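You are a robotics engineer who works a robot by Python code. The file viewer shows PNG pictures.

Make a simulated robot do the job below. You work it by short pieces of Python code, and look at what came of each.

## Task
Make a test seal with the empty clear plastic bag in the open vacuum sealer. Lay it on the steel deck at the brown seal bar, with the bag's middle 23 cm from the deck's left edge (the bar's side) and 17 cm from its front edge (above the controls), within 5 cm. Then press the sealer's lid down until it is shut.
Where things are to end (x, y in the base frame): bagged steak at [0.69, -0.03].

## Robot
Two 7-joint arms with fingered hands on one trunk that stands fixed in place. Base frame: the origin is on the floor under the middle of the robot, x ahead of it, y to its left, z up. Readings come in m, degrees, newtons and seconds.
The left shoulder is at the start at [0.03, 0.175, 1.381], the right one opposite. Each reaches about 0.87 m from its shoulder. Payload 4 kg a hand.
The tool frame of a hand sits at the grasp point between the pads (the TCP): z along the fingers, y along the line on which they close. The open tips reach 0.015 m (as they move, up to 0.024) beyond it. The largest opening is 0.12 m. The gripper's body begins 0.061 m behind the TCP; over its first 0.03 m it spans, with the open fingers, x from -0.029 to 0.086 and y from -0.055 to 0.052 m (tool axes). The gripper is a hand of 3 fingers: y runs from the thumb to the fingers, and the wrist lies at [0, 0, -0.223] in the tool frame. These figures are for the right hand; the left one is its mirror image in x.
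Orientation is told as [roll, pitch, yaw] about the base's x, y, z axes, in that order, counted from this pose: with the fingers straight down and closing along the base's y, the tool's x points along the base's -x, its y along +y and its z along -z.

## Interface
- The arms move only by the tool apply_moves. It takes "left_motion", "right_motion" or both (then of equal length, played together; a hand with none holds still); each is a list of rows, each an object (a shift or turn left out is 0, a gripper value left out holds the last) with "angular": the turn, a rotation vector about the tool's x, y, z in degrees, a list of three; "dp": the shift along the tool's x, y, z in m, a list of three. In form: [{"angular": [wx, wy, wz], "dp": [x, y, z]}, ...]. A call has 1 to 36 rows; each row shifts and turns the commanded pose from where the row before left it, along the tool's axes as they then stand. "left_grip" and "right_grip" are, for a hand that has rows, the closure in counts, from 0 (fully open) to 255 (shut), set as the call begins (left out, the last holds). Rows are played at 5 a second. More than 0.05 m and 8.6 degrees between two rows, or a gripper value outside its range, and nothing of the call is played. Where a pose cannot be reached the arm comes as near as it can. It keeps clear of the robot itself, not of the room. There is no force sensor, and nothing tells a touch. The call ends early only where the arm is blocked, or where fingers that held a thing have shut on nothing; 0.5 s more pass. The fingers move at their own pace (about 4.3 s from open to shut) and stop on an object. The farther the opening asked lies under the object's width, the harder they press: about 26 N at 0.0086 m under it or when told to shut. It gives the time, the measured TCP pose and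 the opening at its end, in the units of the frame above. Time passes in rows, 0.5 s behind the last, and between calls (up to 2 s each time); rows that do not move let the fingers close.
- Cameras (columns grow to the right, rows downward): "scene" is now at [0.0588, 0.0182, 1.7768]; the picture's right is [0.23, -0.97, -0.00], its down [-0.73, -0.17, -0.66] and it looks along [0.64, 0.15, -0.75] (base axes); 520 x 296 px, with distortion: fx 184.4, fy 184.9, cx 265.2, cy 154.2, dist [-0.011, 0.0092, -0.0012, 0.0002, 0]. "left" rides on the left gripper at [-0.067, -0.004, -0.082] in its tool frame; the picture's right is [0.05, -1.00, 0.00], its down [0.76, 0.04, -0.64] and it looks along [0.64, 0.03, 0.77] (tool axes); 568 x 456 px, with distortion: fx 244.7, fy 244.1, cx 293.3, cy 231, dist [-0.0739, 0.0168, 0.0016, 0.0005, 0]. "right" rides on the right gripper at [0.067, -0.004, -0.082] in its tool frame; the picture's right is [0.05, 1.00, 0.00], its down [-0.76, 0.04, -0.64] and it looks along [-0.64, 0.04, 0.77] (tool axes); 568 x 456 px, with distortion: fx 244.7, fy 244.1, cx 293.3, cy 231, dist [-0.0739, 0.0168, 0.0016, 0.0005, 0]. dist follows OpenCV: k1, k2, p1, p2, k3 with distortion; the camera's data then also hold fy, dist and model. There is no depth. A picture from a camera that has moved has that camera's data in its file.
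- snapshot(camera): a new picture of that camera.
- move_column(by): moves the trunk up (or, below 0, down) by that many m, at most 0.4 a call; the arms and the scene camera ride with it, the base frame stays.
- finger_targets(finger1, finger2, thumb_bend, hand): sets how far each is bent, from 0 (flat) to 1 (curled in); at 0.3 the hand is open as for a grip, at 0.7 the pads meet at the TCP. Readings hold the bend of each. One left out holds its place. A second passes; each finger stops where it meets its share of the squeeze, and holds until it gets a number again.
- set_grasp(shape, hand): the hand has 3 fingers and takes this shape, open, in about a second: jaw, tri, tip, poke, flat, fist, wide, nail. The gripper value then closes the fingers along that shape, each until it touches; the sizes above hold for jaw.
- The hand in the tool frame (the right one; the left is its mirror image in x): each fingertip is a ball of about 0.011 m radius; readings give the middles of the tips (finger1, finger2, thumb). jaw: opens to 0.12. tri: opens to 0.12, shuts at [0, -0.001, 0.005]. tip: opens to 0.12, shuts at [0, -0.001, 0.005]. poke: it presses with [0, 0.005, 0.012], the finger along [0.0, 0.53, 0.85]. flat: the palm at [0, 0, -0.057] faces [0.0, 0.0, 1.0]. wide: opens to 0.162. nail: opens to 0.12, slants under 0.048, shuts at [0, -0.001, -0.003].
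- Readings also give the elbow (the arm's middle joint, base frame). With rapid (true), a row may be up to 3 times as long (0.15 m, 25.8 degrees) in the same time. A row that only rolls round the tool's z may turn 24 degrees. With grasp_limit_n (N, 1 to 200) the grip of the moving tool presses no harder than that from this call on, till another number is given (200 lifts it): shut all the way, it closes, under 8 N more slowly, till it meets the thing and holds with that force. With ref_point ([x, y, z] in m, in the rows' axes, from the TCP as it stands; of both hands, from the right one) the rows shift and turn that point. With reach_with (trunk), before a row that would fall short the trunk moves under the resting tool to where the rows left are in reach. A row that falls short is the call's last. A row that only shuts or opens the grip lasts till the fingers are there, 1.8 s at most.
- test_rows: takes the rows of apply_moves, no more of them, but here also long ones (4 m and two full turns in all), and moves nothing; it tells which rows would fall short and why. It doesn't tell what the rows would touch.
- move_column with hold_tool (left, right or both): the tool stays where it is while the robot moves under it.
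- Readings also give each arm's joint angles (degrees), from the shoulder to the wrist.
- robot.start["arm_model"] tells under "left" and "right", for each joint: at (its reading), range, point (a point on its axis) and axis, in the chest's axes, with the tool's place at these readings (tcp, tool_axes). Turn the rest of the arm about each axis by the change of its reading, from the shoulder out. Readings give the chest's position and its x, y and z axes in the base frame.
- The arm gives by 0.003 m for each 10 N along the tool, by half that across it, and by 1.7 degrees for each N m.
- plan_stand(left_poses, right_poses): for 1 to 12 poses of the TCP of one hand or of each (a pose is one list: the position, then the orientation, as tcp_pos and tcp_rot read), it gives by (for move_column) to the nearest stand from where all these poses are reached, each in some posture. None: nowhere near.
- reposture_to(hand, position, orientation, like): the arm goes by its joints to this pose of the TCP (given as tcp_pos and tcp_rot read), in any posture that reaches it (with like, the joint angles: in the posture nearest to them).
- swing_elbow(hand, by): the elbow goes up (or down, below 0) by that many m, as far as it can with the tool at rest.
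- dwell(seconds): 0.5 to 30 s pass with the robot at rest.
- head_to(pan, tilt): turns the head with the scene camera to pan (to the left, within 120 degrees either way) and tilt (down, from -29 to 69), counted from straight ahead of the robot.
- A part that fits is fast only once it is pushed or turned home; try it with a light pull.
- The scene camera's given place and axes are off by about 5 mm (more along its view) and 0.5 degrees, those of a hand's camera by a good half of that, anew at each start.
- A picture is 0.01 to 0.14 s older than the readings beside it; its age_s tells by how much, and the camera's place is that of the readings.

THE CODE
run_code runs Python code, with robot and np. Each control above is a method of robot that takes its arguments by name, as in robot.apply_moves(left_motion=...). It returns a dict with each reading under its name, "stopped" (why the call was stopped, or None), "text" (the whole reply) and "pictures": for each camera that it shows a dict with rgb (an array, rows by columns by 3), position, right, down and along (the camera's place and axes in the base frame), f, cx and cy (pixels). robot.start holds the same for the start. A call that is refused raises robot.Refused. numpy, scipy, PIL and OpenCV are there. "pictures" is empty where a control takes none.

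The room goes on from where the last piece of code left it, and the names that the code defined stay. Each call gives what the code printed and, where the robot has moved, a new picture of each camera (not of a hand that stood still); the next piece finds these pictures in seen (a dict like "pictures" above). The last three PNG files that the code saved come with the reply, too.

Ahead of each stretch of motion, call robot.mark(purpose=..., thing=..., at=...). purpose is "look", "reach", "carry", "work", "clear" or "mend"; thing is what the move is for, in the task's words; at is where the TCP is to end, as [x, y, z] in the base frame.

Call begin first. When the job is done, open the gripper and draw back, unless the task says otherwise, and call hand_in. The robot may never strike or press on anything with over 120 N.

Request:
begin()

```text
The code runs in /workdir/runs/start0.
clock: 0.0
left_tcp_pos: [0.309, 0.0298, 1.6413]
left_tcp_rot: [0.0, 0.0, 0.1]
left_finger_gap: 0.1199
left_shape: jaw
left_bend: [0.3, 0.3, 0.3]
left_fingertips: [[-0.0146, 0.0711, 0.0048], [0.015, 0.071, 0.0048], [-0.0002, -0.0721, 0.0035]]
left_joint angles: [-56.9, 14.2, -12.9, 65.8, -12.2, 114.0, 130.3]
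left_elbow: [0.0981, 0.1978, 1.7075]
right_tcp_pos: [0.352, -0.2767, 1.6276]
right_tcp_rot: [0.1, 0.0, 0.0]
right_finger_gap: 0.12
right_shape: jaw
right_bend: [0.3, 0.3, 0.3]
right_fingertips: [[0.0146, 0.0694, 0.0057], [-0.0152, 0.0697, 0.0043], [-0.0004, -0.0722, 0.0029]]
right_joint angles: [21.6, 4.3, 37.1, 64.9, -24.3, 115.2, -84.2]
right_elbow: [0.0891, -0.2879, 1.6904]
trunk travel left (down, up): [-0.443, 0.097]
chest position: [0.0001, 0.001, 1.3808]
chest axes: [[1.0, 0.0, -0.0002], [0.0, 1.0, 0.0], [0.0002, 0.0, 1.0]]
head pan, tilt: [13.1, 48.8]
at 0 s; pictures: scene, right, left
```

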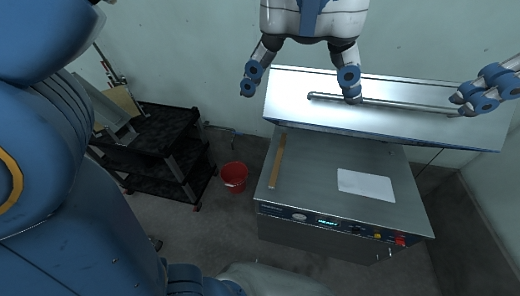

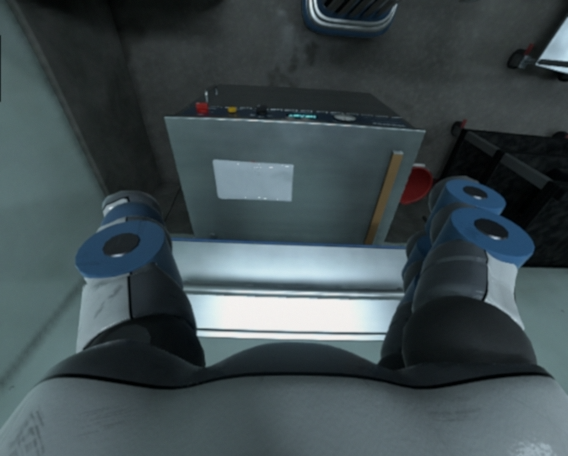

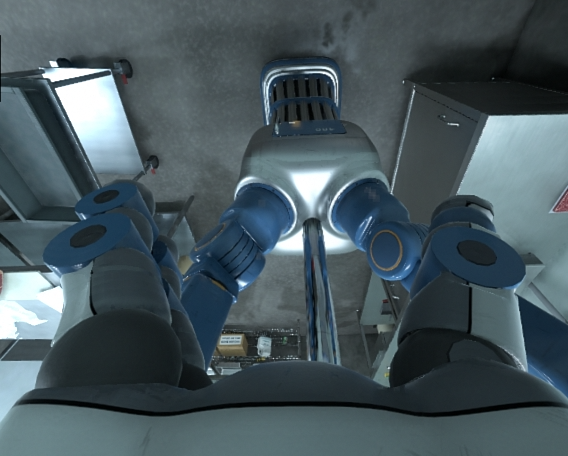

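```python
import cv2, json
from PIL import Image
S=robot.start
print(S.keys())
for k,p in S['pictures'].items():
    print(k,{a:(b if a!='rgb' else b.shape) for a,b in p.items()})
print(S['arm_model'])
def up(p,name,box=None,s=4):
    im=p['rgb']
    if box: im=im[box[1]:box[3],box[0]:box[2]]
    Image.fromarray(cv2.resize(im,None,fx=s,fy=s,interpolation=cv2.INTER_CUBIC)).save(name)
up(S['pictures']['scene'],'a.png',(240,40,520,296),5)
up(S['pictures']['right'],'b.png',(140,70,460,360),4)
```

```text
dict_keys(['stopped', 'text', 'clock', 'left_tcp_pos', 'left_tcp_rot', 'left_finger_gap', 'left_shape', 'left_bend', 'left_fingertips', 'left_joint angles', 'left_elbow', 'right_tcp_pos', 'right_tcp_rot', 'right_finger_gap', 'right_shape', 'right_bend', 'right_fingertips', 'right_joint angles', 'right_elbow', 'trunk travel left (down, up)', 'chest position', 'chest axes', 'head pan, tilt', 'pictures', 'arm_model'])
scene {'position': array([0.0588, 0.0182, 1.7768]), 'right': array([ 2.259e-01, -9.741e-01, -1.000e-04]), 'down': array([-0.7331, -0.17  , -0.6585]), 'along': array([ 0.6415,  0.1488, -0.7526]), 'f': 184.4, 'cx': 265.2, 'cy': 154.2, 'fy': 184.9, 'dist': array([-0.011 ,  0.0092, -0.0012,  0.0002,  0.    ]), 'model': 'radial', 'age_s': 0.028, 'rgb': (296, 520, 3)}
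right {'position': array([ 0.2856, -0.2799,  1.7109]), 'right': array([-0.0531,  0.9986,  0.0012]), 'down': array([0.7643, 0.0398, 0.6437]), 'along': array([ 0.6427,  0.0352, -0.7653]), 'f': 244.7, 'cx': 293.3, 'cy': 231.0, 'fy': 244.1, 'dist': array([-0.0739,  0.0168,  0.0016,  0.0005,  0.    ]), 'model': 'radial', 'age_s': 0.043, 'rgb': (456, 568, 3)}
left {'position': array([0.377 , 0.0267, 1.7243]), 'right': array([-0.054 , -0.9985,  0.0012]), 'down': array([-0.7633,  0.042 ,  0.6447]), 'along': array([-0.6438,  0.0339, -0.7644]), 'f': 244.7, 'cx': 293.3, 'cy': 231.0, 'fy': 244.1, 'dist': array([-0.0739,  0.0168,  0.0016,  0.0005,  0.    ]), 'model': 'radial', 'age_s': 0.034, 'rgb': (456, 568, 3)}
{'left': {'at': [-56.85, 14.19, -12.94, 65.83, -12.23, 113.96, 130.27], 'range': [[-129.0, 129.0], [-84.0, 118.0], [-147.0, 147.0], [2.0, 147.0], [-164.0, 164.0], [-115.0, 115.0], [-172.0, 172.0]], 'point': [[0.0297, 0.1202, -0.1501], [0.0297, 0.175, 0.0002], [0.043, 0.189, 0.0982], [0.0995, 0.1959, 0.3269], [0.1621, 0.1529, 0.399], [0.3077, 0.0295, 0.4839], [0.3077, 0.0295, 0.4139]], 'axis': [[-0.0002, 0.3429, 0.9394], [0.8373, 0.5136, -0.1873], [-0.1338, -0.1397, -0.9811], [0.6974, 0.6902, -0.1933], [-0.6972, 0.5906, -0.4063], [0.6463, 0.7631, 0.0002], [-0.0003, 0.0, 1.0]], 'slides': [False, False, False, False, False, False, False], 'tcp': [0.3078, 0.0296, 0.2613], 'tool_axes': [[-1.0, -0.0001, -0.0003], [-0.0001, 1.0, 0.0], [0.0003, 0.0, -1.0]]}, 'right': {'at': [21.6, 4.29, 37.13, 64.93, -24.27, 115.16, -84.18], 'range': [[-129.0, 129.0], [-84.0, 118.0], [-147.0, 147.0], [2.0, 147.0], [-164.0, 164.0], [-115.0, 115.0], [-172.0, 172.0]], 'point': [[0.0297, -0.1201, -0.1501], [0.0297, -0.175, 0.0002], [0.0366, -0.2117, 0.0928], [0.0873, -0.2876, 0.3101], [0.1634, -0.2948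, 0.3817], [0.3515, -0.2758, 0.4706], [0.3515, -0.2757, 0.4006]], 'axis': [[0.0002, 0.3429, -0.9394], [0.3681, 0.8734, 0.3189], [0.0694, -0.3678, 0.9273], [-0.2662, 0.889, 0.3725], [0.9002, 0.0911, 0.4258], [-0.101, 0.9949, 0.0008], [0.0006, 0.0008, -1.0]], 'slides': [False, False, False, False, False, False, False], 'tcp': [0.3516, -0.2756, 0.248], 'tool_axes': [[-1.0, 0.0004, -0.0006], [0.0004, 1.0, 0.0008], [0.0006, 0.0008, -1.0]]}}
at 0 s; pictures: a.png, b.png
```

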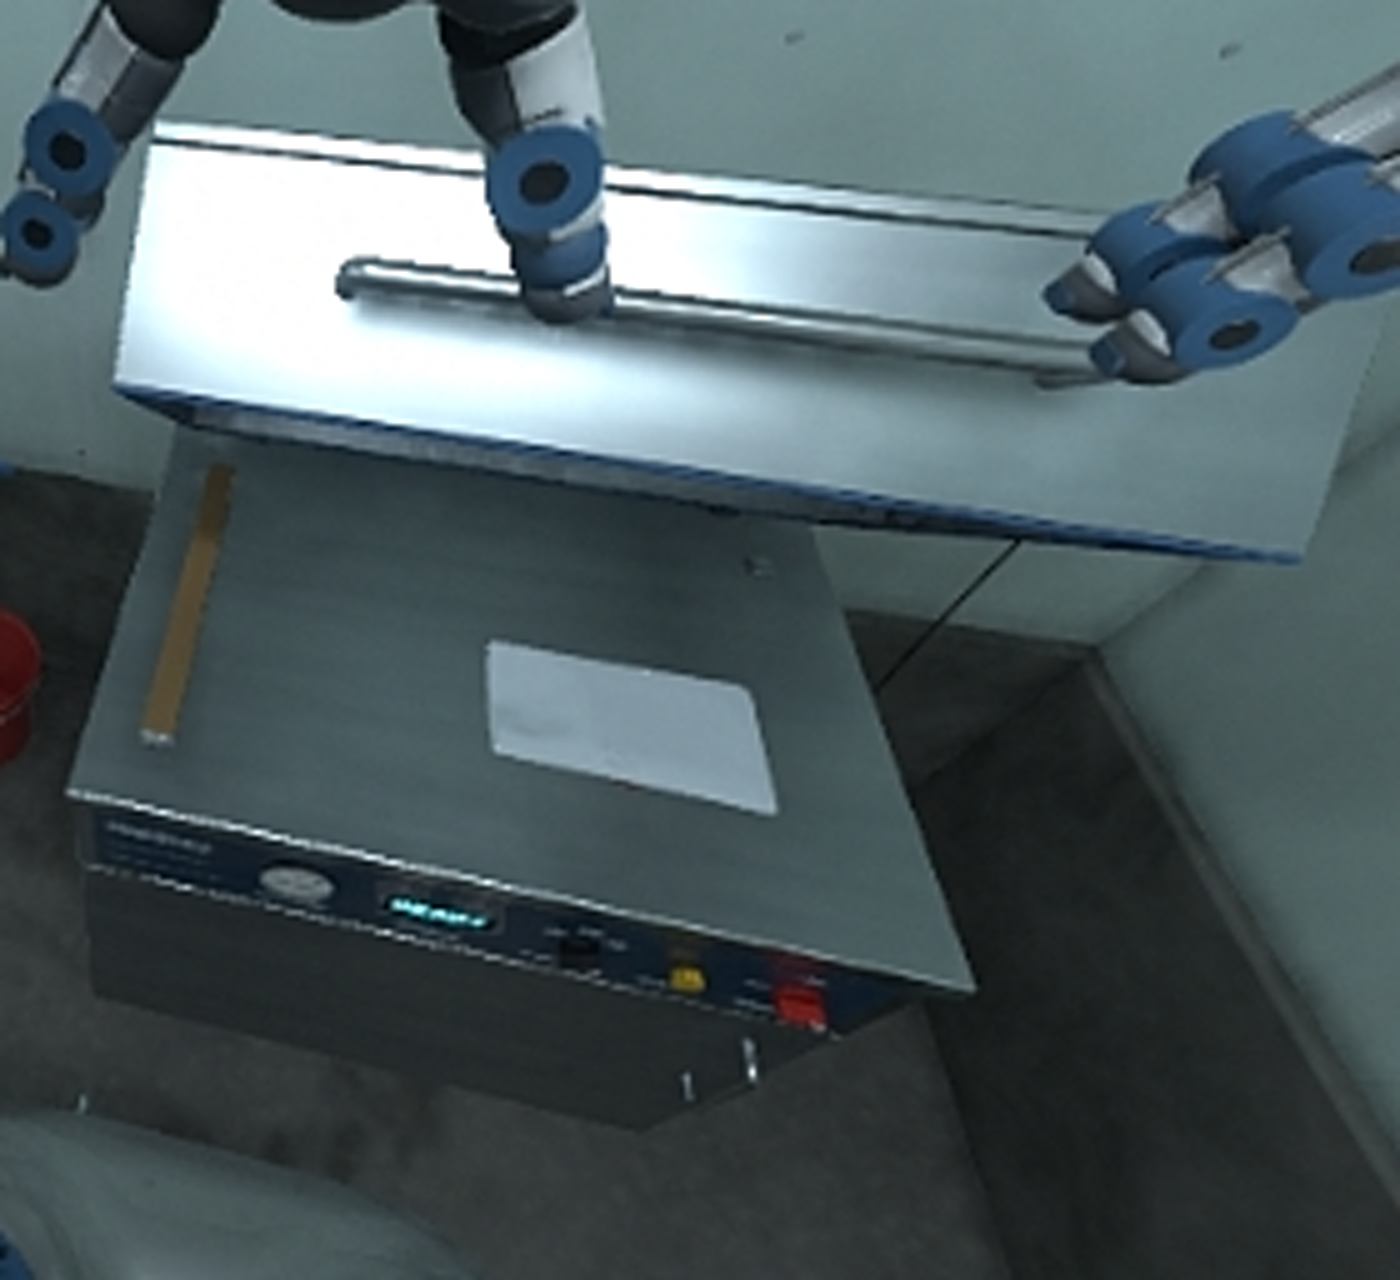

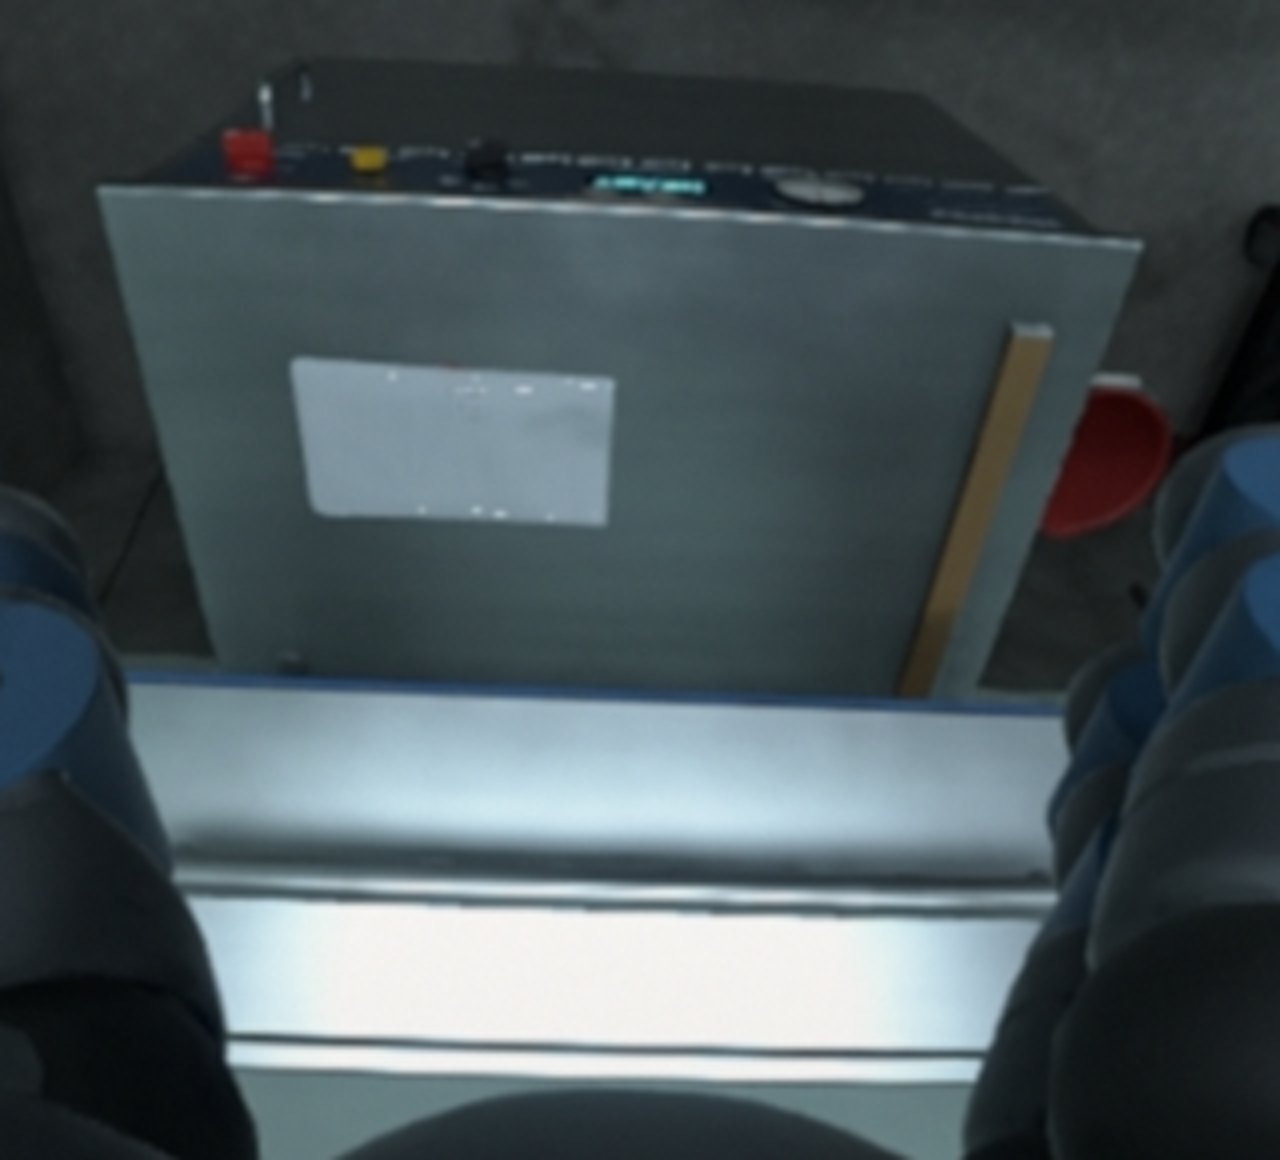

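```python
def ray(p,u,v):
    K=np.array([[p['f'],0,p['cx']],[0,p.get('fy',p['f']),p['cy']],[0,0,1]])
    n=cv2.undistortPointsIter(np.array([[[u,v]]],float),K,np.array(p['dist'],float),None,None,(3,100,1e-9))[0,0]
    d=np.array(p['right'])*n[0]+np.array(p['down'])*n[1]+np.array(p['along'])
    return np.array(p['position']),d/np.linalg.norm(d)
def proj(p,X):
    X=np.atleast_2d(X).astype(float)-p['position']
    Xc=X@np.array([p['right'],p['down'],p['along']]).T
    K=np.array([[p['f'],0,p['cx']],[0,p.get('fy',p['f']),p['cy']],[0,0,1]])
    return cv2.projectPoints(Xc,np.zeros(3),np.zeros(3),K,np.array(p['dist'],float))[0][:,0]
def tri(rs):
    A=np.zeros((3,3));b=np.zeros(3)
    for o,d in rs:
        M=np.eye(3)-np.outer(d,d);A+=M;b+=M@o
    X=np.linalg.solve(A,b)
    return X,[np.linalg.norm(np.cross(X-o,d)) for o,d in rs]
def onz(p,u,v,z):
    o,d=ray(p,u,v);return o+d*(z-o[2])/d[2]
def cr(o,s,u,v): return (o[0]+(u+.5)/s-.5,o[1]+(v+.5)/s-.5)
np.set_printoptions(precision=4,suppress=True)
ps=S['pictures']['scene'];pr=S['pictures']['right']
pts={'dFL':((68,793),(1141,243)),'dFR':((975,990),(99,188)),'bFL':((495,751),(615,379)),'bFR':((777,814),(291,359)),'bBR':((750,688),(312,514)),'bBL':((487,642),(606,524)),'bar':((157,738),(1032,329)),'knob':((758,566),(291,660)),'yel':((687,979),(369,158)),'red':((800,1005),(248,150))}
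for k,(a,b) in pts.items():
    print(k,tri([ray(ps,*cr((240,40),5,*a)),ray(pr,*cr((140,70),4,*b))]))
```

```text
dFL (array([0.522 , 0.1945, 0.8484]), [np.float64(0.0017330728176090078), np.float64(0.0017330728176090022)])
dFR (array([ 0.5209, -0.7085,  0.8462]), [np.float64(0.005535263422307025), np.float64(0.00553526342230716)])
bFL (array([ 0.6661, -0.2597,  0.8759]), [np.float64(0.0030784224594704664), np.float64(0.0030784224594703194)])
bFR (array([ 0.6674, -0.5601,  0.8574]), [np.float64(0.0040307656185831625), np.float64(0.004030765618582984)])
bBR (array([ 0.8317, -0.5615,  0.864 ]), [np.float64(0.004816989004068563), np.float64(0.004816989004068303)])
bBL (array([ 0.8341, -0.2598,  0.8594]), [np.float64(0.003045624809369536), np.float64(0.0030456248093693127)])
bar (array([0.5975, 0.11  , 0.8738]), [np.float64(0.0014801485794986025), np.float64(0.0014801485794985283)])
knob (array([ 1.0369, -0.6128,  0.8644]), [np.float64(0.0005078883722267589), np.float64(0.0005078883722267603)])
yel (array([ 0.5183, -0.4989,  0.7325]), [np.float64(0.004620620221011473), np.float64(0.004620620221011393)])
red (array([ 0.515 , -0.6109,  0.7352]), [np.float64(0.003665523960500922), np.float64(0.0036655239605007384)])
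at 0 s; pictures: none, as the robot has not moved
```

```python
def ony(p,u,v,y):
    o,d=ray(p,u,v);return o+d*(y-o[1])/d[1]
def lineY(obs):
    A=np.zeros((2,2));b=np.zeros(2)
    for p,uv in obs:
        o,d=ray(p,*uv);o=o[[0,2]];d=d[[0,2]];d/=np.linalg.norm(d)
        M=np.eye(2)-np.outer(d,d);A+=M;b+=M@o
    return np.linalg.solve(A,b)
sa=lambda u,v:cr((240,40),5,u,v); rb=lambda u,v:cr((140,70),4,u,v)
print('lid low edge',lineY([(ps,sa(700,470)),(pr,rb(600,695))]), ony(ps,*sa(113,385),0.195),ony(ps,*sa(1300,558),-0.705))
print('handle',lineY([(ps,sa(800,322)),(pr,rb(600,893))]))
print('dark line',lineY([(ps,sa(800,205)),(pr,rb(600,1045))]),ony(ps,*sa(152,141),0.195))
print('top',lineY([(ps,sa(800,186)),(pr,rb(600,1075))]),ony(ps,*sa(155,122),0.195))
for i in range(3):
    a=robot.snapshot(camera='right');b=robot.snapshot(camera='scene')
print(a.keys())
def avg(cam,n=6):
    ims=[]
    for i in range(n):
        p=robot.snapshot(camera=cam)['pictures'][cam]; ims.append(p['rgb'].astype(float))
    p=dict(p);p['rgb']=np.clip(np.mean(ims,0),0,255).astype(np.uint8);return p
pr2=avg('right');ps2=avg('scene')
up(pr2,'a.png',(200,145,310,215),12)
up(ps2,'b.png',(325,155,410,215),14)
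```

```text
lid low edge [0.6777 1.2898] [0.7571 0.195  1.2277] [ 0.687  -0.705   1.2785]
handle [0.7177 1.4007]
dark line [0.7666 1.4606] [0.9214 0.195  1.3893]
top [0.8238 1.449 ] [0.9337 0.195  1.4017]
dict_keys(['stopped', 'text', 'taken', 'pictures'])
at 0 s; pictures: a.png, b.png
```

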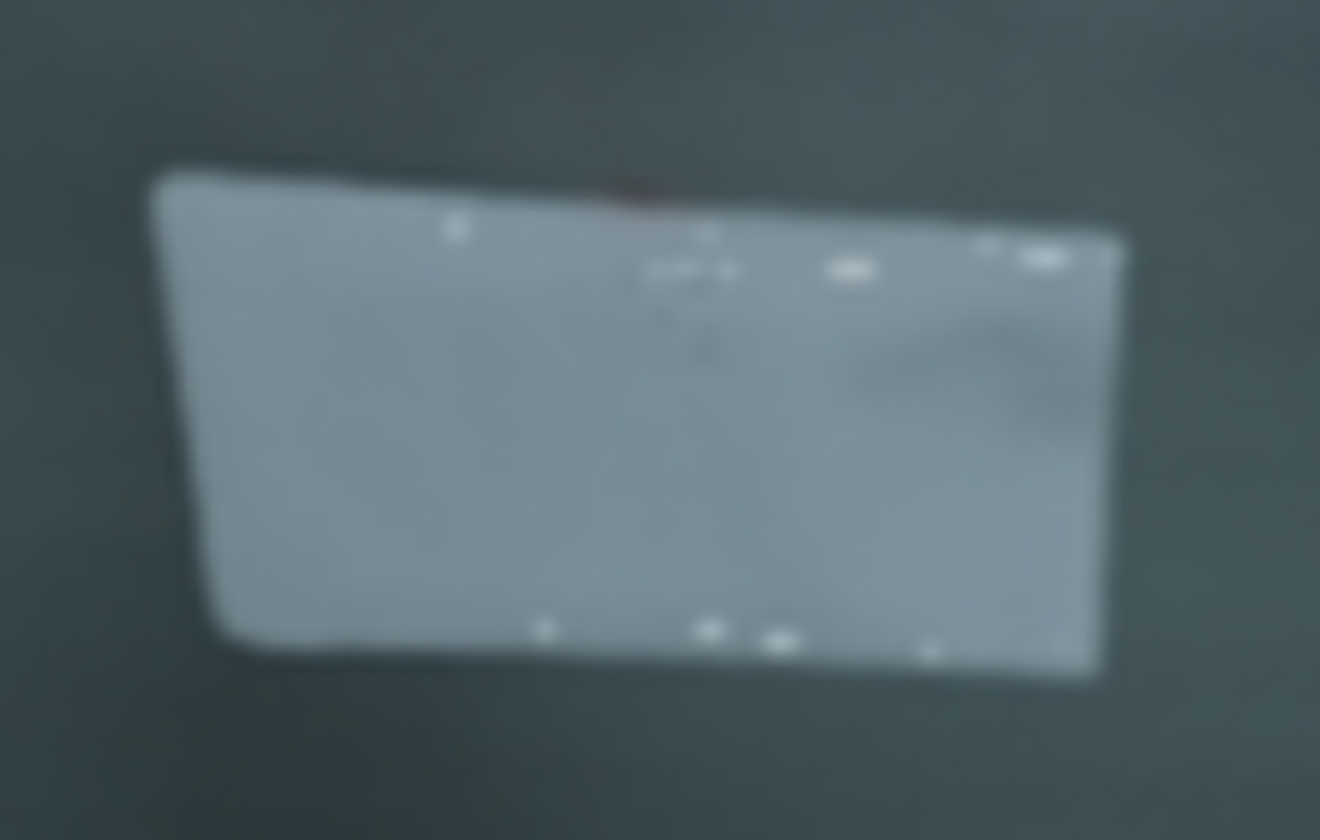

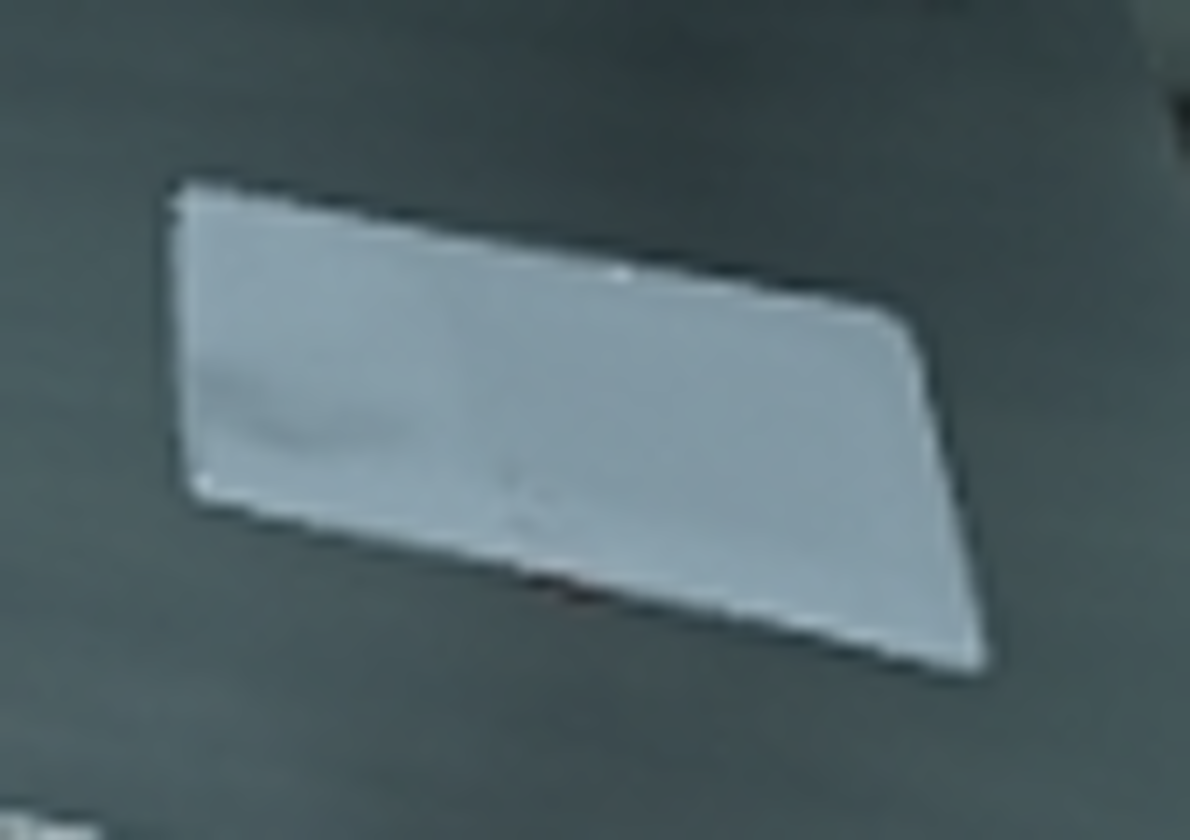

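```python
from scipy.spatial.transform import Rotation as Rot, Slerp
from scipy.optimize import least_squares
R0=np.diag([-1.,1,-1])
def rpy2R(r): return Rot.from_euler('xyz',r,degrees=True).as_matrix()@R0
def R2rpy(R): return Rot.from_matrix(R@R0.T).as_euler('xyz',degrees=True)
AM=S['arm_model']
def fk(q,hand='right',chest=(0,0.001,1.3808)):
    m=AM[hand];R=np.eye(3);t=np.zeros(3);P=[]
    for i in range(7):
        a=np.array(m['axis'][i]);a/=np.linalg.norm(a);p=np.array(m['point'][i])
        P.append(R@p+t+chest)
        Ri=Rot.from_rotvec(a*np.radians(q[i]-m['at'][i])).as_matrix()
        t=t+R@(p-Ri@p);R=R@Ri
    return R@np.array(m['tcp'])+t+chest,R@np.array(m['tool_axes']).T,np.array(P)
print(fk(S['right_joint angles']))
def toolR(az,down,roll):
    # fingers point at azimuth az, 'down' deg under level; roll 0 = tool x up
    a,d=np.radians([az,down])
    z=np.array([np.cos(a)*np.cos(d),np.sin(a)*np.cos(d),-np.sin(d)])
    x=np.array([np.cos(a)*np.sin(d),np.sin(a)*np.sin(d),np.cos(d)])
    R=np.column_stack([x,np.cross(z,x),z])
    return R@Rot.from_euler('z',roll,degrees=True).as_matrix()
def pose(p,R): return [float(v) for v in list(p)+list(R2rpy(R))]
for dn in (30,40,50,55):
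    poses=[pose([0.75,-0.41,0.88],toolR(-10,dn,0)),pose([0.69,-0.03,0.88],toolR(-10,dn,0)),pose([0.72,-0.3,1.41],toolR(0,0,0)),pose([0.49,-0.3,0.95],toolR(0,40,0))]
    print(dn,robot.plan_stand(right_poses=poses)['text'])
```

```text
(array([ 0.3515, -0.2749,  1.6288]), array([[-1.    ,  0.0009,  0.0001],
       [ 0.0009,  1.    ,  0.0004],
       [-0.0001,  0.0004, -1.    ]]), array([[ 0.0297, -0.1191,  1.2307],
       [ 0.0297, -0.174 ,  1.381 ],
       [ 0.0366, -0.2107,  1.4736],
       [ 0.0874, -0.2866,  1.6909],
       [ 0.1634, -0.2939,  1.7625],
       [ 0.3515, -0.275 ,  1.8514],
       [ 0.3515, -0.275 ,  1.7814]]))
code4:26: UserWarning: Gimbal lock detected. Setting third angle to zero since it is not possible to uniquely determine all angles.
  poses=[pose([0.75,-0.41,0.88],toolR(-10,dn,0)),pose([0.69,-0.03,0.88],toolR(-10,dn,0)),pose([0.72,-0.3,1.41],toolR(0,0,0)),pose([0.49,-0.3,0.95],toolR(0,40,0))]
30 by: -0.2
40 by: -0.2
50 by: None
55 by: None
at 0 s; pictures: scene
```

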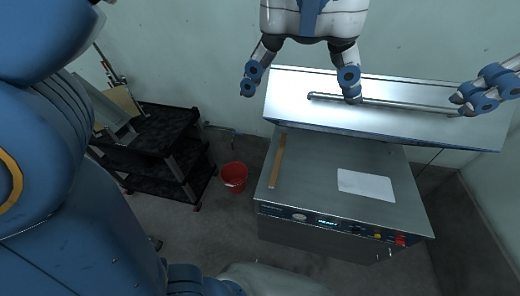

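```python
robot.mark(purpose="reach",thing="clear plastic bag",at=[0.352,-0.277,1.378])
r=robot.move_column(by=-0.25)
r=robot.head_to(pan=-18,tilt=35)
print(r['text'])
ps3=avg('scene');pr3=avg('right')
up(ps3,'a.png',None,3);up(pr3,'b.png',None,2.5)
```

```text
clock: 5.0
left_tcp_pos: [0.3104, 0.0296, 1.3926]
left_tcp_rot: [0.0, 0.0, 0.1]
left_finger_gap: 0.1199
left_shape: jaw
left_bend: [0.3, 0.3, 0.3]
left_fingertips: [[-0.0146, 0.0711, 0.0048], [0.015, 0.071, 0.0048], [-0.0002, -0.0721, 0.0035]]
left_joint angles: [-56.9, 14.2, -13.1, 65.8, -12.2, 113.9, 130.2]
left_elbow: [0.0989, 0.1938, 1.4598]
right_tcp_pos: [0.3523, -0.2762, 1.3789]
right_tcp_rot: [0.2, 0.0, 0.0]
right_finger_gap: 0.12
right_shape: jaw
right_bend: [0.3, 0.3, 0.3]
right_fingertips: [[0.0146, 0.0694, 0.0057], [-0.0152, 0.0697, 0.0043], [-0.0004, -0.0722, 0.0029]]
right_joint angles: [22.0, 4.4, 37.7, 64.8, -24.4, 115.3, -84.1]
right_elbow: [0.088, -0.2858, 1.4435]
trunk travel left (down, up): [-0.193, 0.347]
chest position: [-0.0001, 0.0005, 1.1311]
chest axes: [[1.0, 0.0, -0.0002], [0.0, 1.0, 0.0], [0.0002, 0.0, 1.0]]
head pan, tilt: [-17.9, 35.0]
at 5 s; pictures: scene, right, left, a.png, b.png
```

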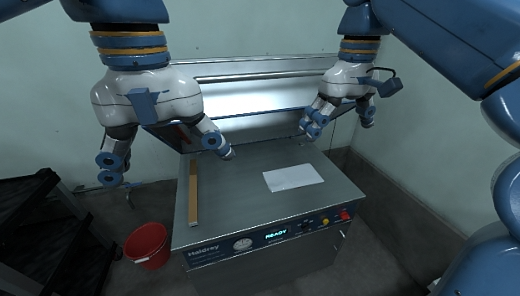

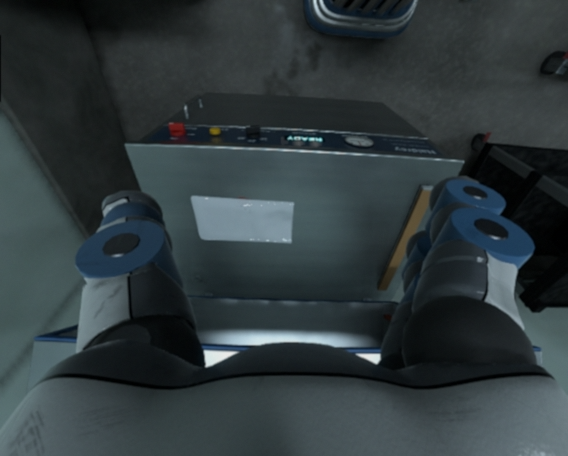

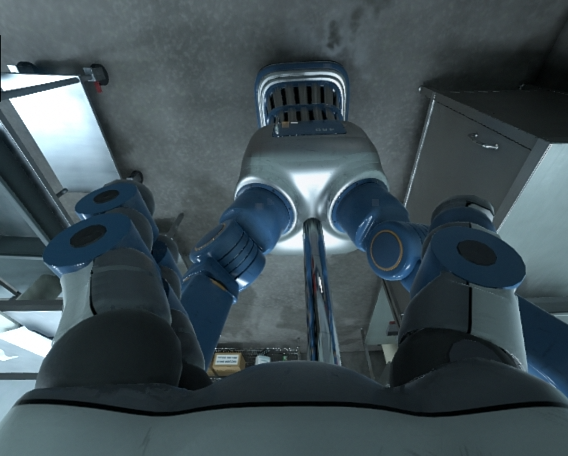

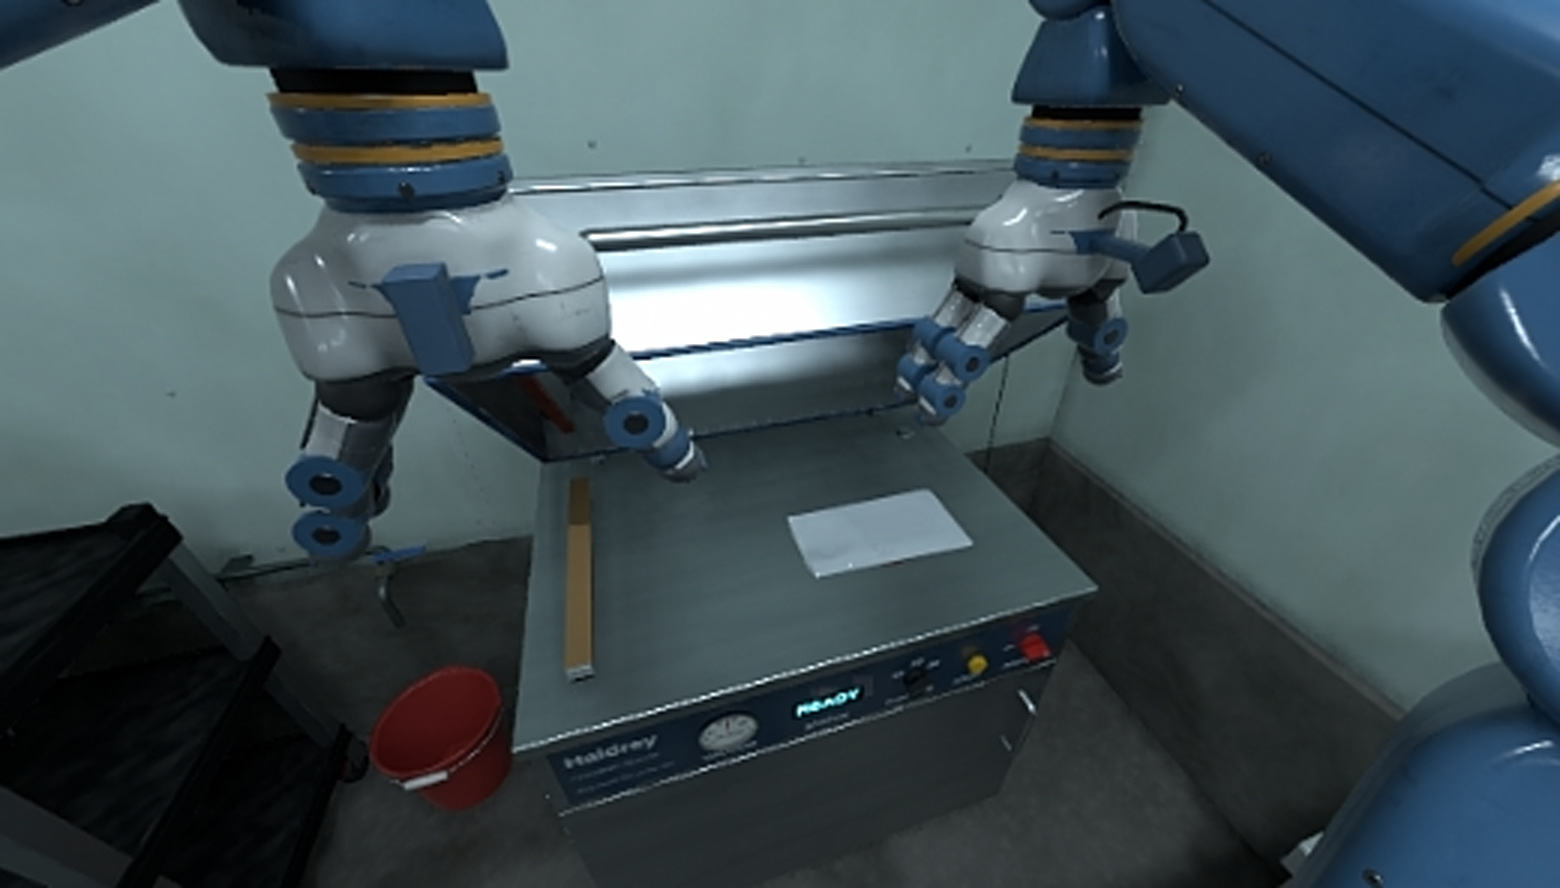

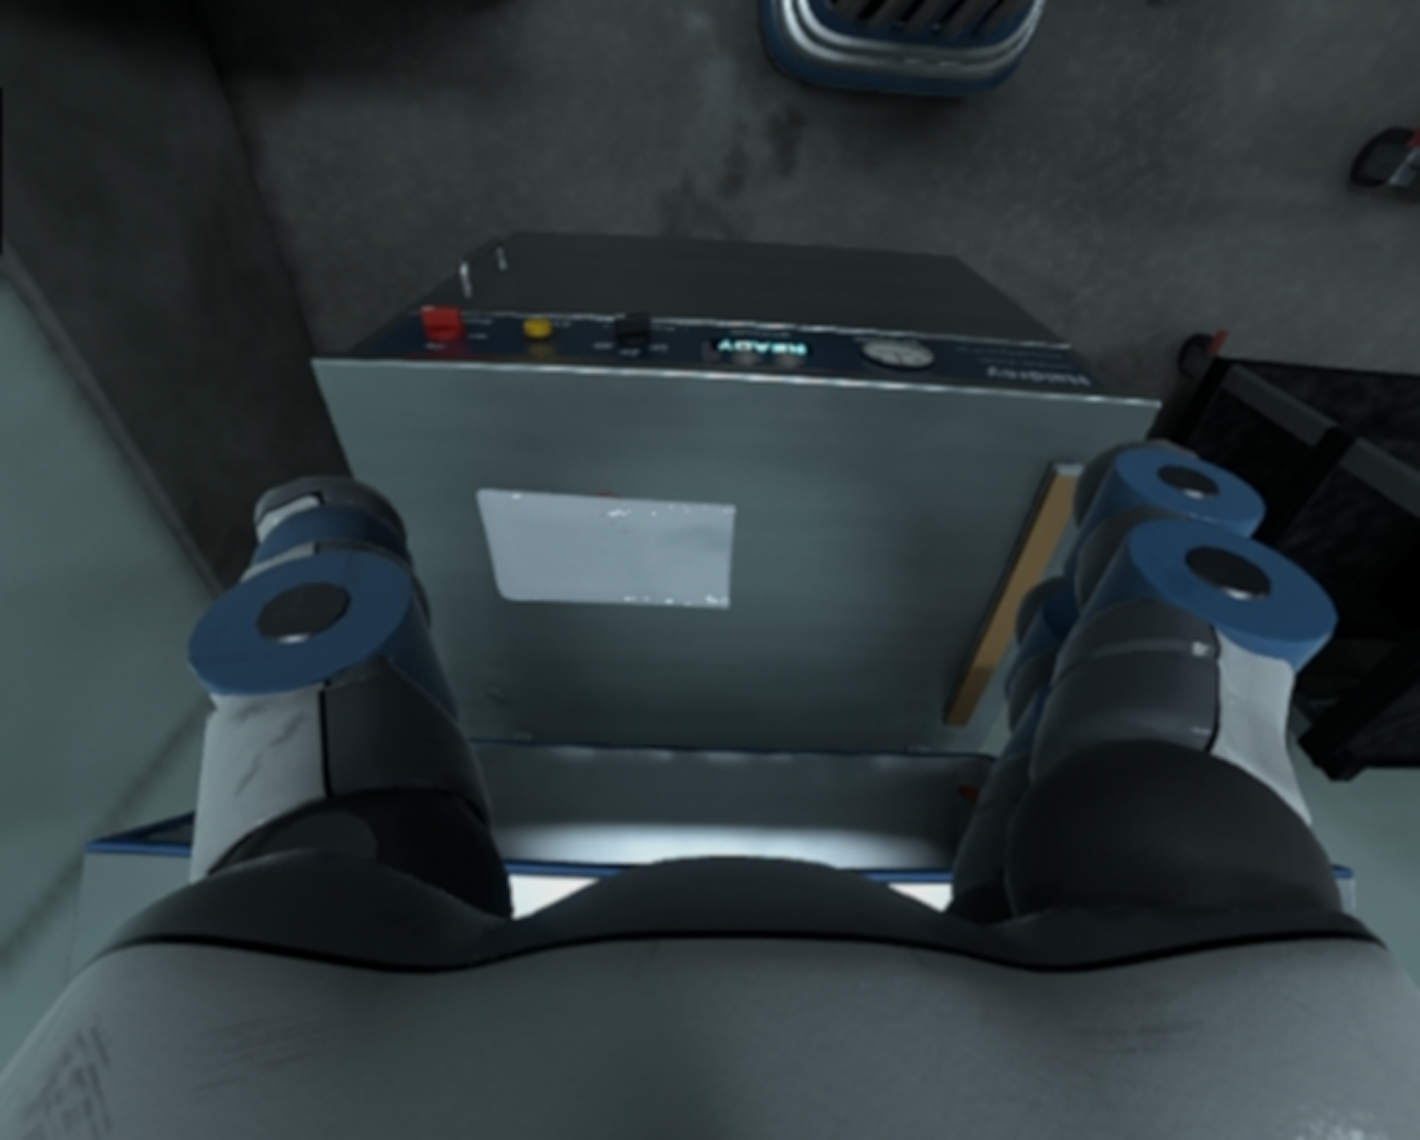

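```python
s3=lambda u,v:cr((0,0),3,u,v); r3=lambda u,v:cr((0,0),2.5,u,v)
pts3={'dFL':((513,751),(1160,402)),'dFR':((1097,588),(314,361)),'bFL':((817,577),(735,506)),'bFR':((973,543),(477,490)),'bBR':((930,489),(501,599)),'bBL':((788,517),(729,607))}
for k,(c,d) in pts3.items():
    a,b=pts[k]
    rs=[ray(ps,*sa(*a)),ray(pr,*rb(*b)),ray(ps3,*s3(*c)),ray(pr3,*r3(*d))]
    X,e=tri(rs);print(k,X,np.array(e),tri(rs[1::2])[0])
print('lid R corner',tri([ray(ps,*sa(1300,558)),ray(pr3,*r3(88,848))]))
print('lid L corner',tri([ray(ps,*sa(113,385)),ray(pr3,*r3(1353,874)),ray(ps3,*s3(425,380))]))
print('lid low edge',lineY([(ps,sa(700,470)),(pr,rb(600,695)),(pr3,r3(560,869)),(ps3,s3(790,338))]))
print('handle',lineY([(ps,sa(800,322)),(pr,rb(600,893)),(ps3,s3(790,228))]))
print('dark line',lineY([(ps,sa(800,205)),(pr,rb(600,1045)),(ps3,s3(790,180))]))
print('hinge',onz(pr3,*r3(700,748),0.855),onz(ps3,*s3(790,423),0.855),onz(pr3,*r3(520,737),0.855),onz(pr3,*r3(918,749),0.855))
up(pr3,'a.png',(180,185,305,255),11)
up(ps3,'b.png',(130,40,400,260),5)
```

```text
dFL [0.5233 0.1979 0.8471] [0.0045 0.0015 0.0051 0.0016] [0.521  0.1907 0.8575]
dFR [ 0.5265 -0.7135  0.8365] [0.0078 0.0038 0.0015 0.0055] [ 0.5238 -0.7003  0.8547]
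bFL [ 0.6694 -0.2589  0.8706] [0.0046 0.0021 0.0032 0.0038] [ 0.6668 -0.2579  0.8807]
bFR [ 0.6694 -0.5591  0.8572] [0.0062 0.0018 0.0015 0.0044] [ 0.6664 -0.5538  0.8686]
bBR [ 0.8349 -0.5614  0.8613] [0.0065 0.0033 0.0037 0.006 ] [ 0.8319 -0.5562  0.872 ]
bBL [ 0.8298 -0.2578  0.8674] [0.0048 0.0021 0.0011 0.0039] [ 0.8256 -0.2577  0.8774]
lid R corner (array([ 0.6639, -0.6709,  1.298 ]), [np.float64(0.0050863138784605876), np.float64(0.005086313878460644)])
lid L corner (array([0.6781, 0.1771, 1.2895]), [np.float64(0.0020460234022881786), np.float64(0.00044063899438260363), np.float64(0.0023426195692571056)])
lid low edge [0.6823 1.2854]
handle [0.714  1.4031]
dark line [0.8113 1.4389]
hinge [ 1.1759 -0.2891  0.855 ] [ 1.1747 -0.3691  0.855 ] [ 1.1637 -0.593   0.855 ] [1.1621 0.0848 0.855 ]
at 5 s; pictures: a.png, b.png
```

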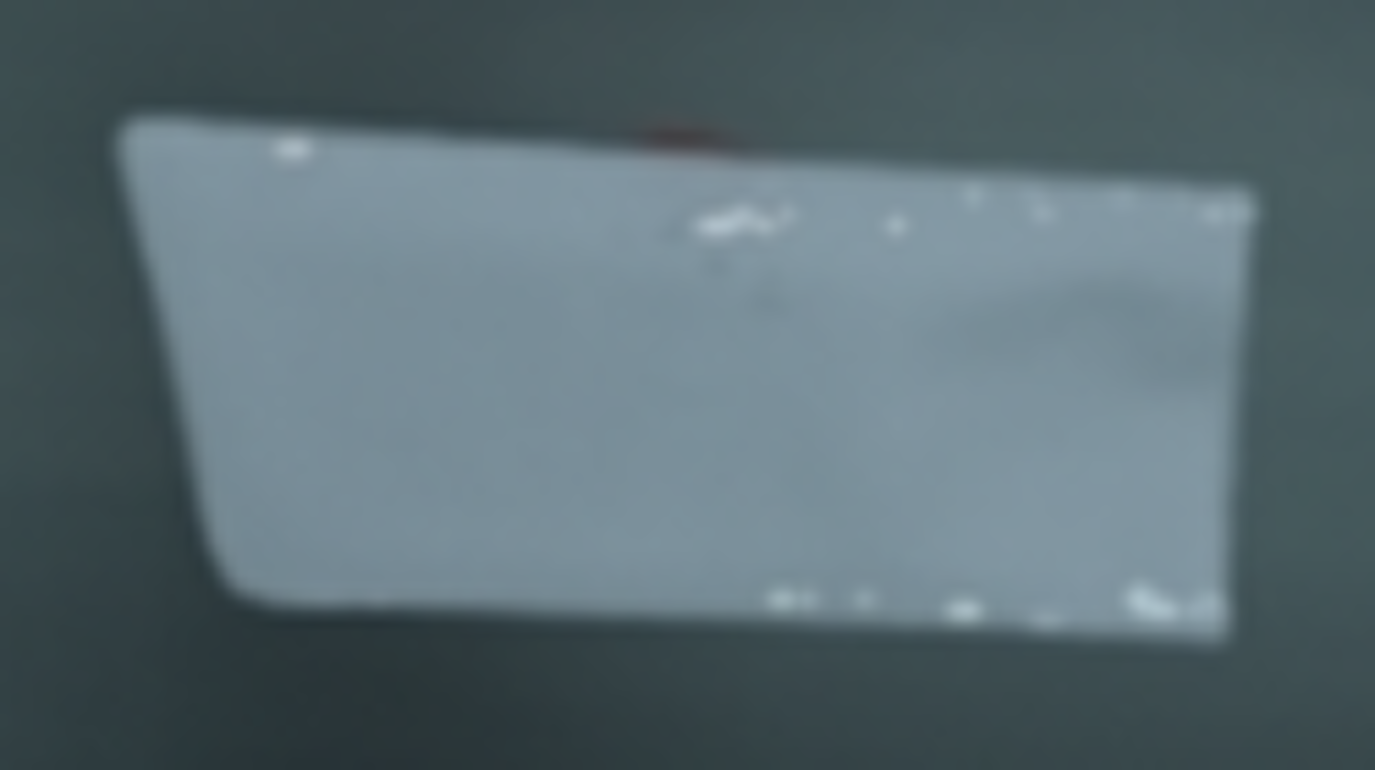

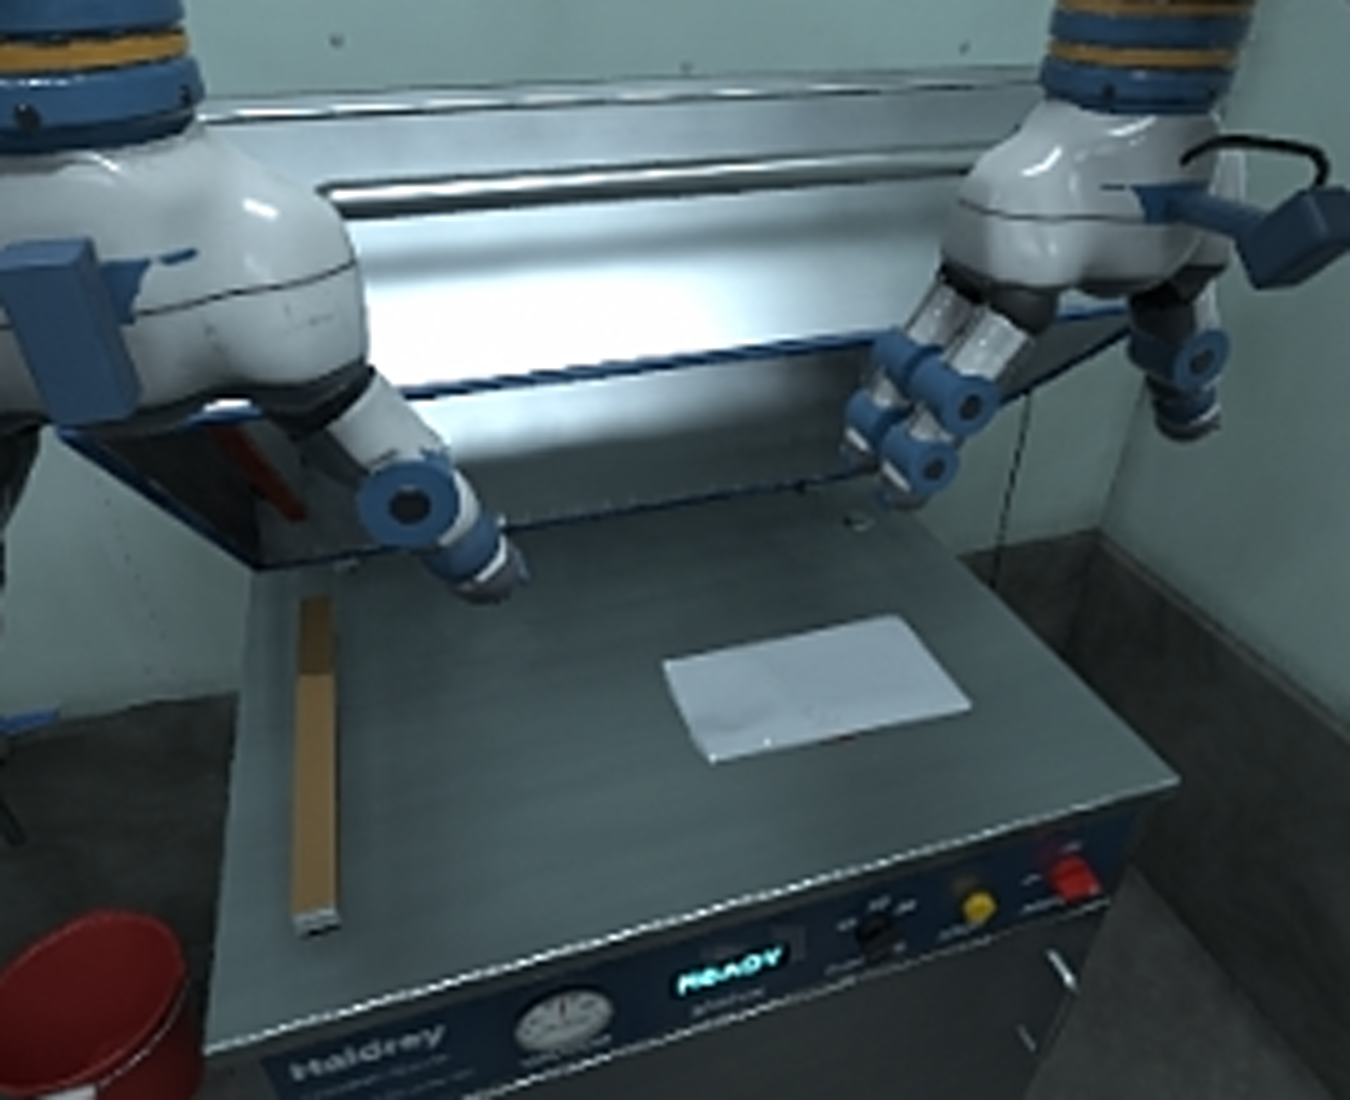

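```python
import warnings; warnings.filterwarnings('ignore')
chest=np.array(r['chest position'])
rng=np.array(AM['right']['range'])
def ik(p,R,q0,chest,w=1e-4,elbow=None):
    def f(q):
        t,Rq,P=fk(q,'right',chest)
        e=[*(t-p),*(0.3*Rot.from_matrix(Rq@R.T).as_rotvec()),*(w*np.radians(q-q0))]
        if elbow is not None: e.append(0.02*(P[3][2]-elbow))
        return e
    s=least_squares(f,np.clip(q0,rng[:,0]+.1,rng[:,1]-.1),bounds=(rng[:,0],rng[:,1]))
    t,Rq,P=fk(s.x,'right',chest)
    return s.x,np.linalg.norm(s.fun[:6]),P
q0=np.array(r['right_joint angles'])
for p,R in [([0.56,-0.40,0.95],toolR(-3,38,0)),([0.74,-0.42,0.89],toolR(-3,38,0)),([0.68,-0.04,0.89],toolR(-3,38,0))]:
    for ez in (1.25,1.15,1.05,0.95):
        q,e,P=ik(np.array(p),R,np.array([30,70,60,60,0,0,0.]),chest,elbow=ez)
        print(p,ez,q.round(0),round(e,4),P[3],P[5])
def cur(r,hand='right'): return np.array(r[hand+'_tcp_pos']),rpy2R(r[hand+'_tcp_rot'])
def rows_from(poses):
    rows=[]
    for (p0,Ra),(p1,Rb) in zip(poses[:-1],poses[1:]):
        rows.append({'dp':[float(v) for v in Ra.T@(p1-p0)],'angular':[float(v) for v in Rot.from_matrix(Ra.T@Rb).as_rotvec(degrees=True)]})
    return rows
```

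```text
[0.56, -0.4, 0.95] 1.25 [ 73.  47.  55. 112.  33. -23.  -2.] 0.0 [ 0.134  -0.4695  1.2501] [ 0.3848 -0.3909  1.087 ]
[0.56, -0.4, 0.95] 1.15 [ 83.  66.  77. 112.  49. -38. -35.] 0.0 [ 0.1026 -0.5006  1.1502] [ 0.3848 -0.3908  1.087 ]
[0.56, -0.4, 0.95] 1.05 [ 85.  84.  91. 112.  49. -54. -54.] 0.0 [ 0.095  -0.4926  1.0502] [ 0.3848 -0.3908  1.087 ]
[0.56, -0.4, 0.95] 0.95 [ 81. 105. 108. 112.  44. -70. -71.] 0.0 [ 0.1124 -0.4436  0.9503] [ 0.3848 -0.3908  1.087 ]
[0.74, -0.42, 0.89] 1.25 [ 17.  65. -19.  58.  91.  16. -15.] 0.0 [ 0.3289 -0.3083  1.1989] [ 0.5648 -0.4108  1.027 ]
[0.74, -0.42, 0.89] 1.15 [ 42.  69.  37.  58. -84.  12. 116.] 0.0 [ 0.2817 -0.3939  1.1505] [ 0.5649 -0.4109  1.0271]
[0.74, -0.42, 0.89] 1.05 [  53.   89.   84.   58. -118.   36.  105.] 0.0 [ 0.2564 -0.4069  1.0503] [ 0.5649 -0.4109  1.0271]
[0.74, -0.42, 0.89] 0.95 [  41.  116.  147.   58. -155.   59.   74.] 0.0 [ 0.2803 -0.3117  0.9571] [ 0.5648 -0.4109  1.0271]
[0.68, -0.04, 0.89] 1.25 [ -7.  65.   7.  89.  46. -38.  37.] 0.0 [ 0.3428 -0.1721  1.2495] [ 0.5048 -0.0309  1.027 ]
[0.68, -0.04, 0.89] 1.15 [ 19.  77.  46.  89.  38. -58.   7.] 0.0 [ 0.3502 -0.2689  1.15  ] [ 0.5048 -0.0309  1.027 ]
[0.68, -0.04, 0.89] 1.05 [ 30.  94.  70.  89.  26. -69. -13.] 0.0 [ 0.3339 -0.2877  1.0501] [ 0.5048 -0.0309  1.027 ]
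[0.68, -0.04, 0.89] 0.95 [ 33. 116.  93.  89.  10. -77. -37.] 0.0 [ 0.3007 -0.2503  0.9503] [ 0.5048 -0.0308  1.027 ]
at 5 s; pictures: none, as the robot has not moved
```

```python
pA=np.array([0.56,-0.41,0.94]);RA=toolR(-3,35,0)
qA,e,P=ik(pA,RA,np.array([80,60,70,110,45,-35,-30.]),chest,elbow=1.17)
print(qA,e)
for s in np.linspace(0,1,11):
    t,Rq,P=fk(q0+(qA-q0)*s,'right',chest);print(round(s,1),t,Rq[:,2],P[3],P[5])
poses=[fk(q0+(qA-q0)*s,'right',chest)[:2] for s in np.linspace(0,1,30)]
poses[0]=cur(r)
rows=rows_from(poses)
print(max(np.linalg.norm(x['dp']) for x in rows),max(np.linalg.norm(x['angular']) for x in rows))
print(robot.test_rows(right_motion=rows)['text'])
```

```text
[ 82.281   61.5442  69.487  111.5321  38.1636 -30.3834 -22.4765] 3.376974621202619e-08
0.0 [ 0.3516 -0.2751  1.3794] [-0.      0.0005 -1.    ] [ 0.0877 -0.2873  1.441 ] [ 0.3516 -0.2752  1.602 ]
0.1 [ 0.418  -0.2543  1.3229] [ 0.0674  0.163  -0.9843] [ 0.1158 -0.3033  1.428 ] [ 0.403  -0.2906  1.542 ]
0.2 [ 0.4726 -0.2331  1.2706] [ 0.1419  0.3431 -0.9285] [ 0.1393 -0.3232  1.4104] [ 0.441  -0.3095  1.4772]
0.3 [ 0.518  -0.2168  1.226 ] [ 0.2362  0.5067 -0.8291] [ 0.1574 -0.3463  1.3886] [ 0.4655 -0.3296  1.4106]
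0.4 [ 0.5568 -0.2108  1.1894] [ 0.3578  0.6204 -0.6979] [ 0.1692 -0.3713  1.3633] [ 0.4772 -0.3489  1.3447]
0.5 [ 0.5896 -0.2194  1.1574] [ 0.5028  0.6586 -0.5598] [ 0.1745 -0.3972  1.3349] [ 0.4777 -0.366   1.282 ]
0.6 [ 0.6143 -0.2437  1.1254] [ 0.654   0.6113 -0.4457] [ 0.1729 -0.4228  1.3042] [ 0.4687 -0.3799  1.2245]
0.7 [ 0.6271 -0.2815  1.0885] [ 0.7851  0.487  -0.3827] [ 0.1645 -0.4468  1.2716] [ 0.4523 -0.39    1.1737]
0.8 [ 0.6238 -0.327   1.0444] [ 0.8681  0.3119 -0.3862] [ 0.1496 -0.4682  1.238 ] [ 0.4306 -0.3965  1.1303]
0.9 [ 0.6016 -0.3724  0.9936] [ 0.8818  0.1226 -0.4554] [ 0.1288 -0.4858  1.204 ] [ 0.4053 -0.3998  1.095 ]
1.0 [ 0.56 -0.41  0.94] [ 0.818  -0.0429 -0.5736] [ 0.103  -0.4988  1.17  ] [ 0.3779 -0.4005  1.0676]
0.03142527112498434 7.811577953700719
every row is in reach
right fingertips at the last pose, as now bent (base frame): [[0.569, -0.481, 0.95], [0.552, -0.48, 0.925], [0.566, -0.338, 0.938]]
at 5 s; pictures: scene
```

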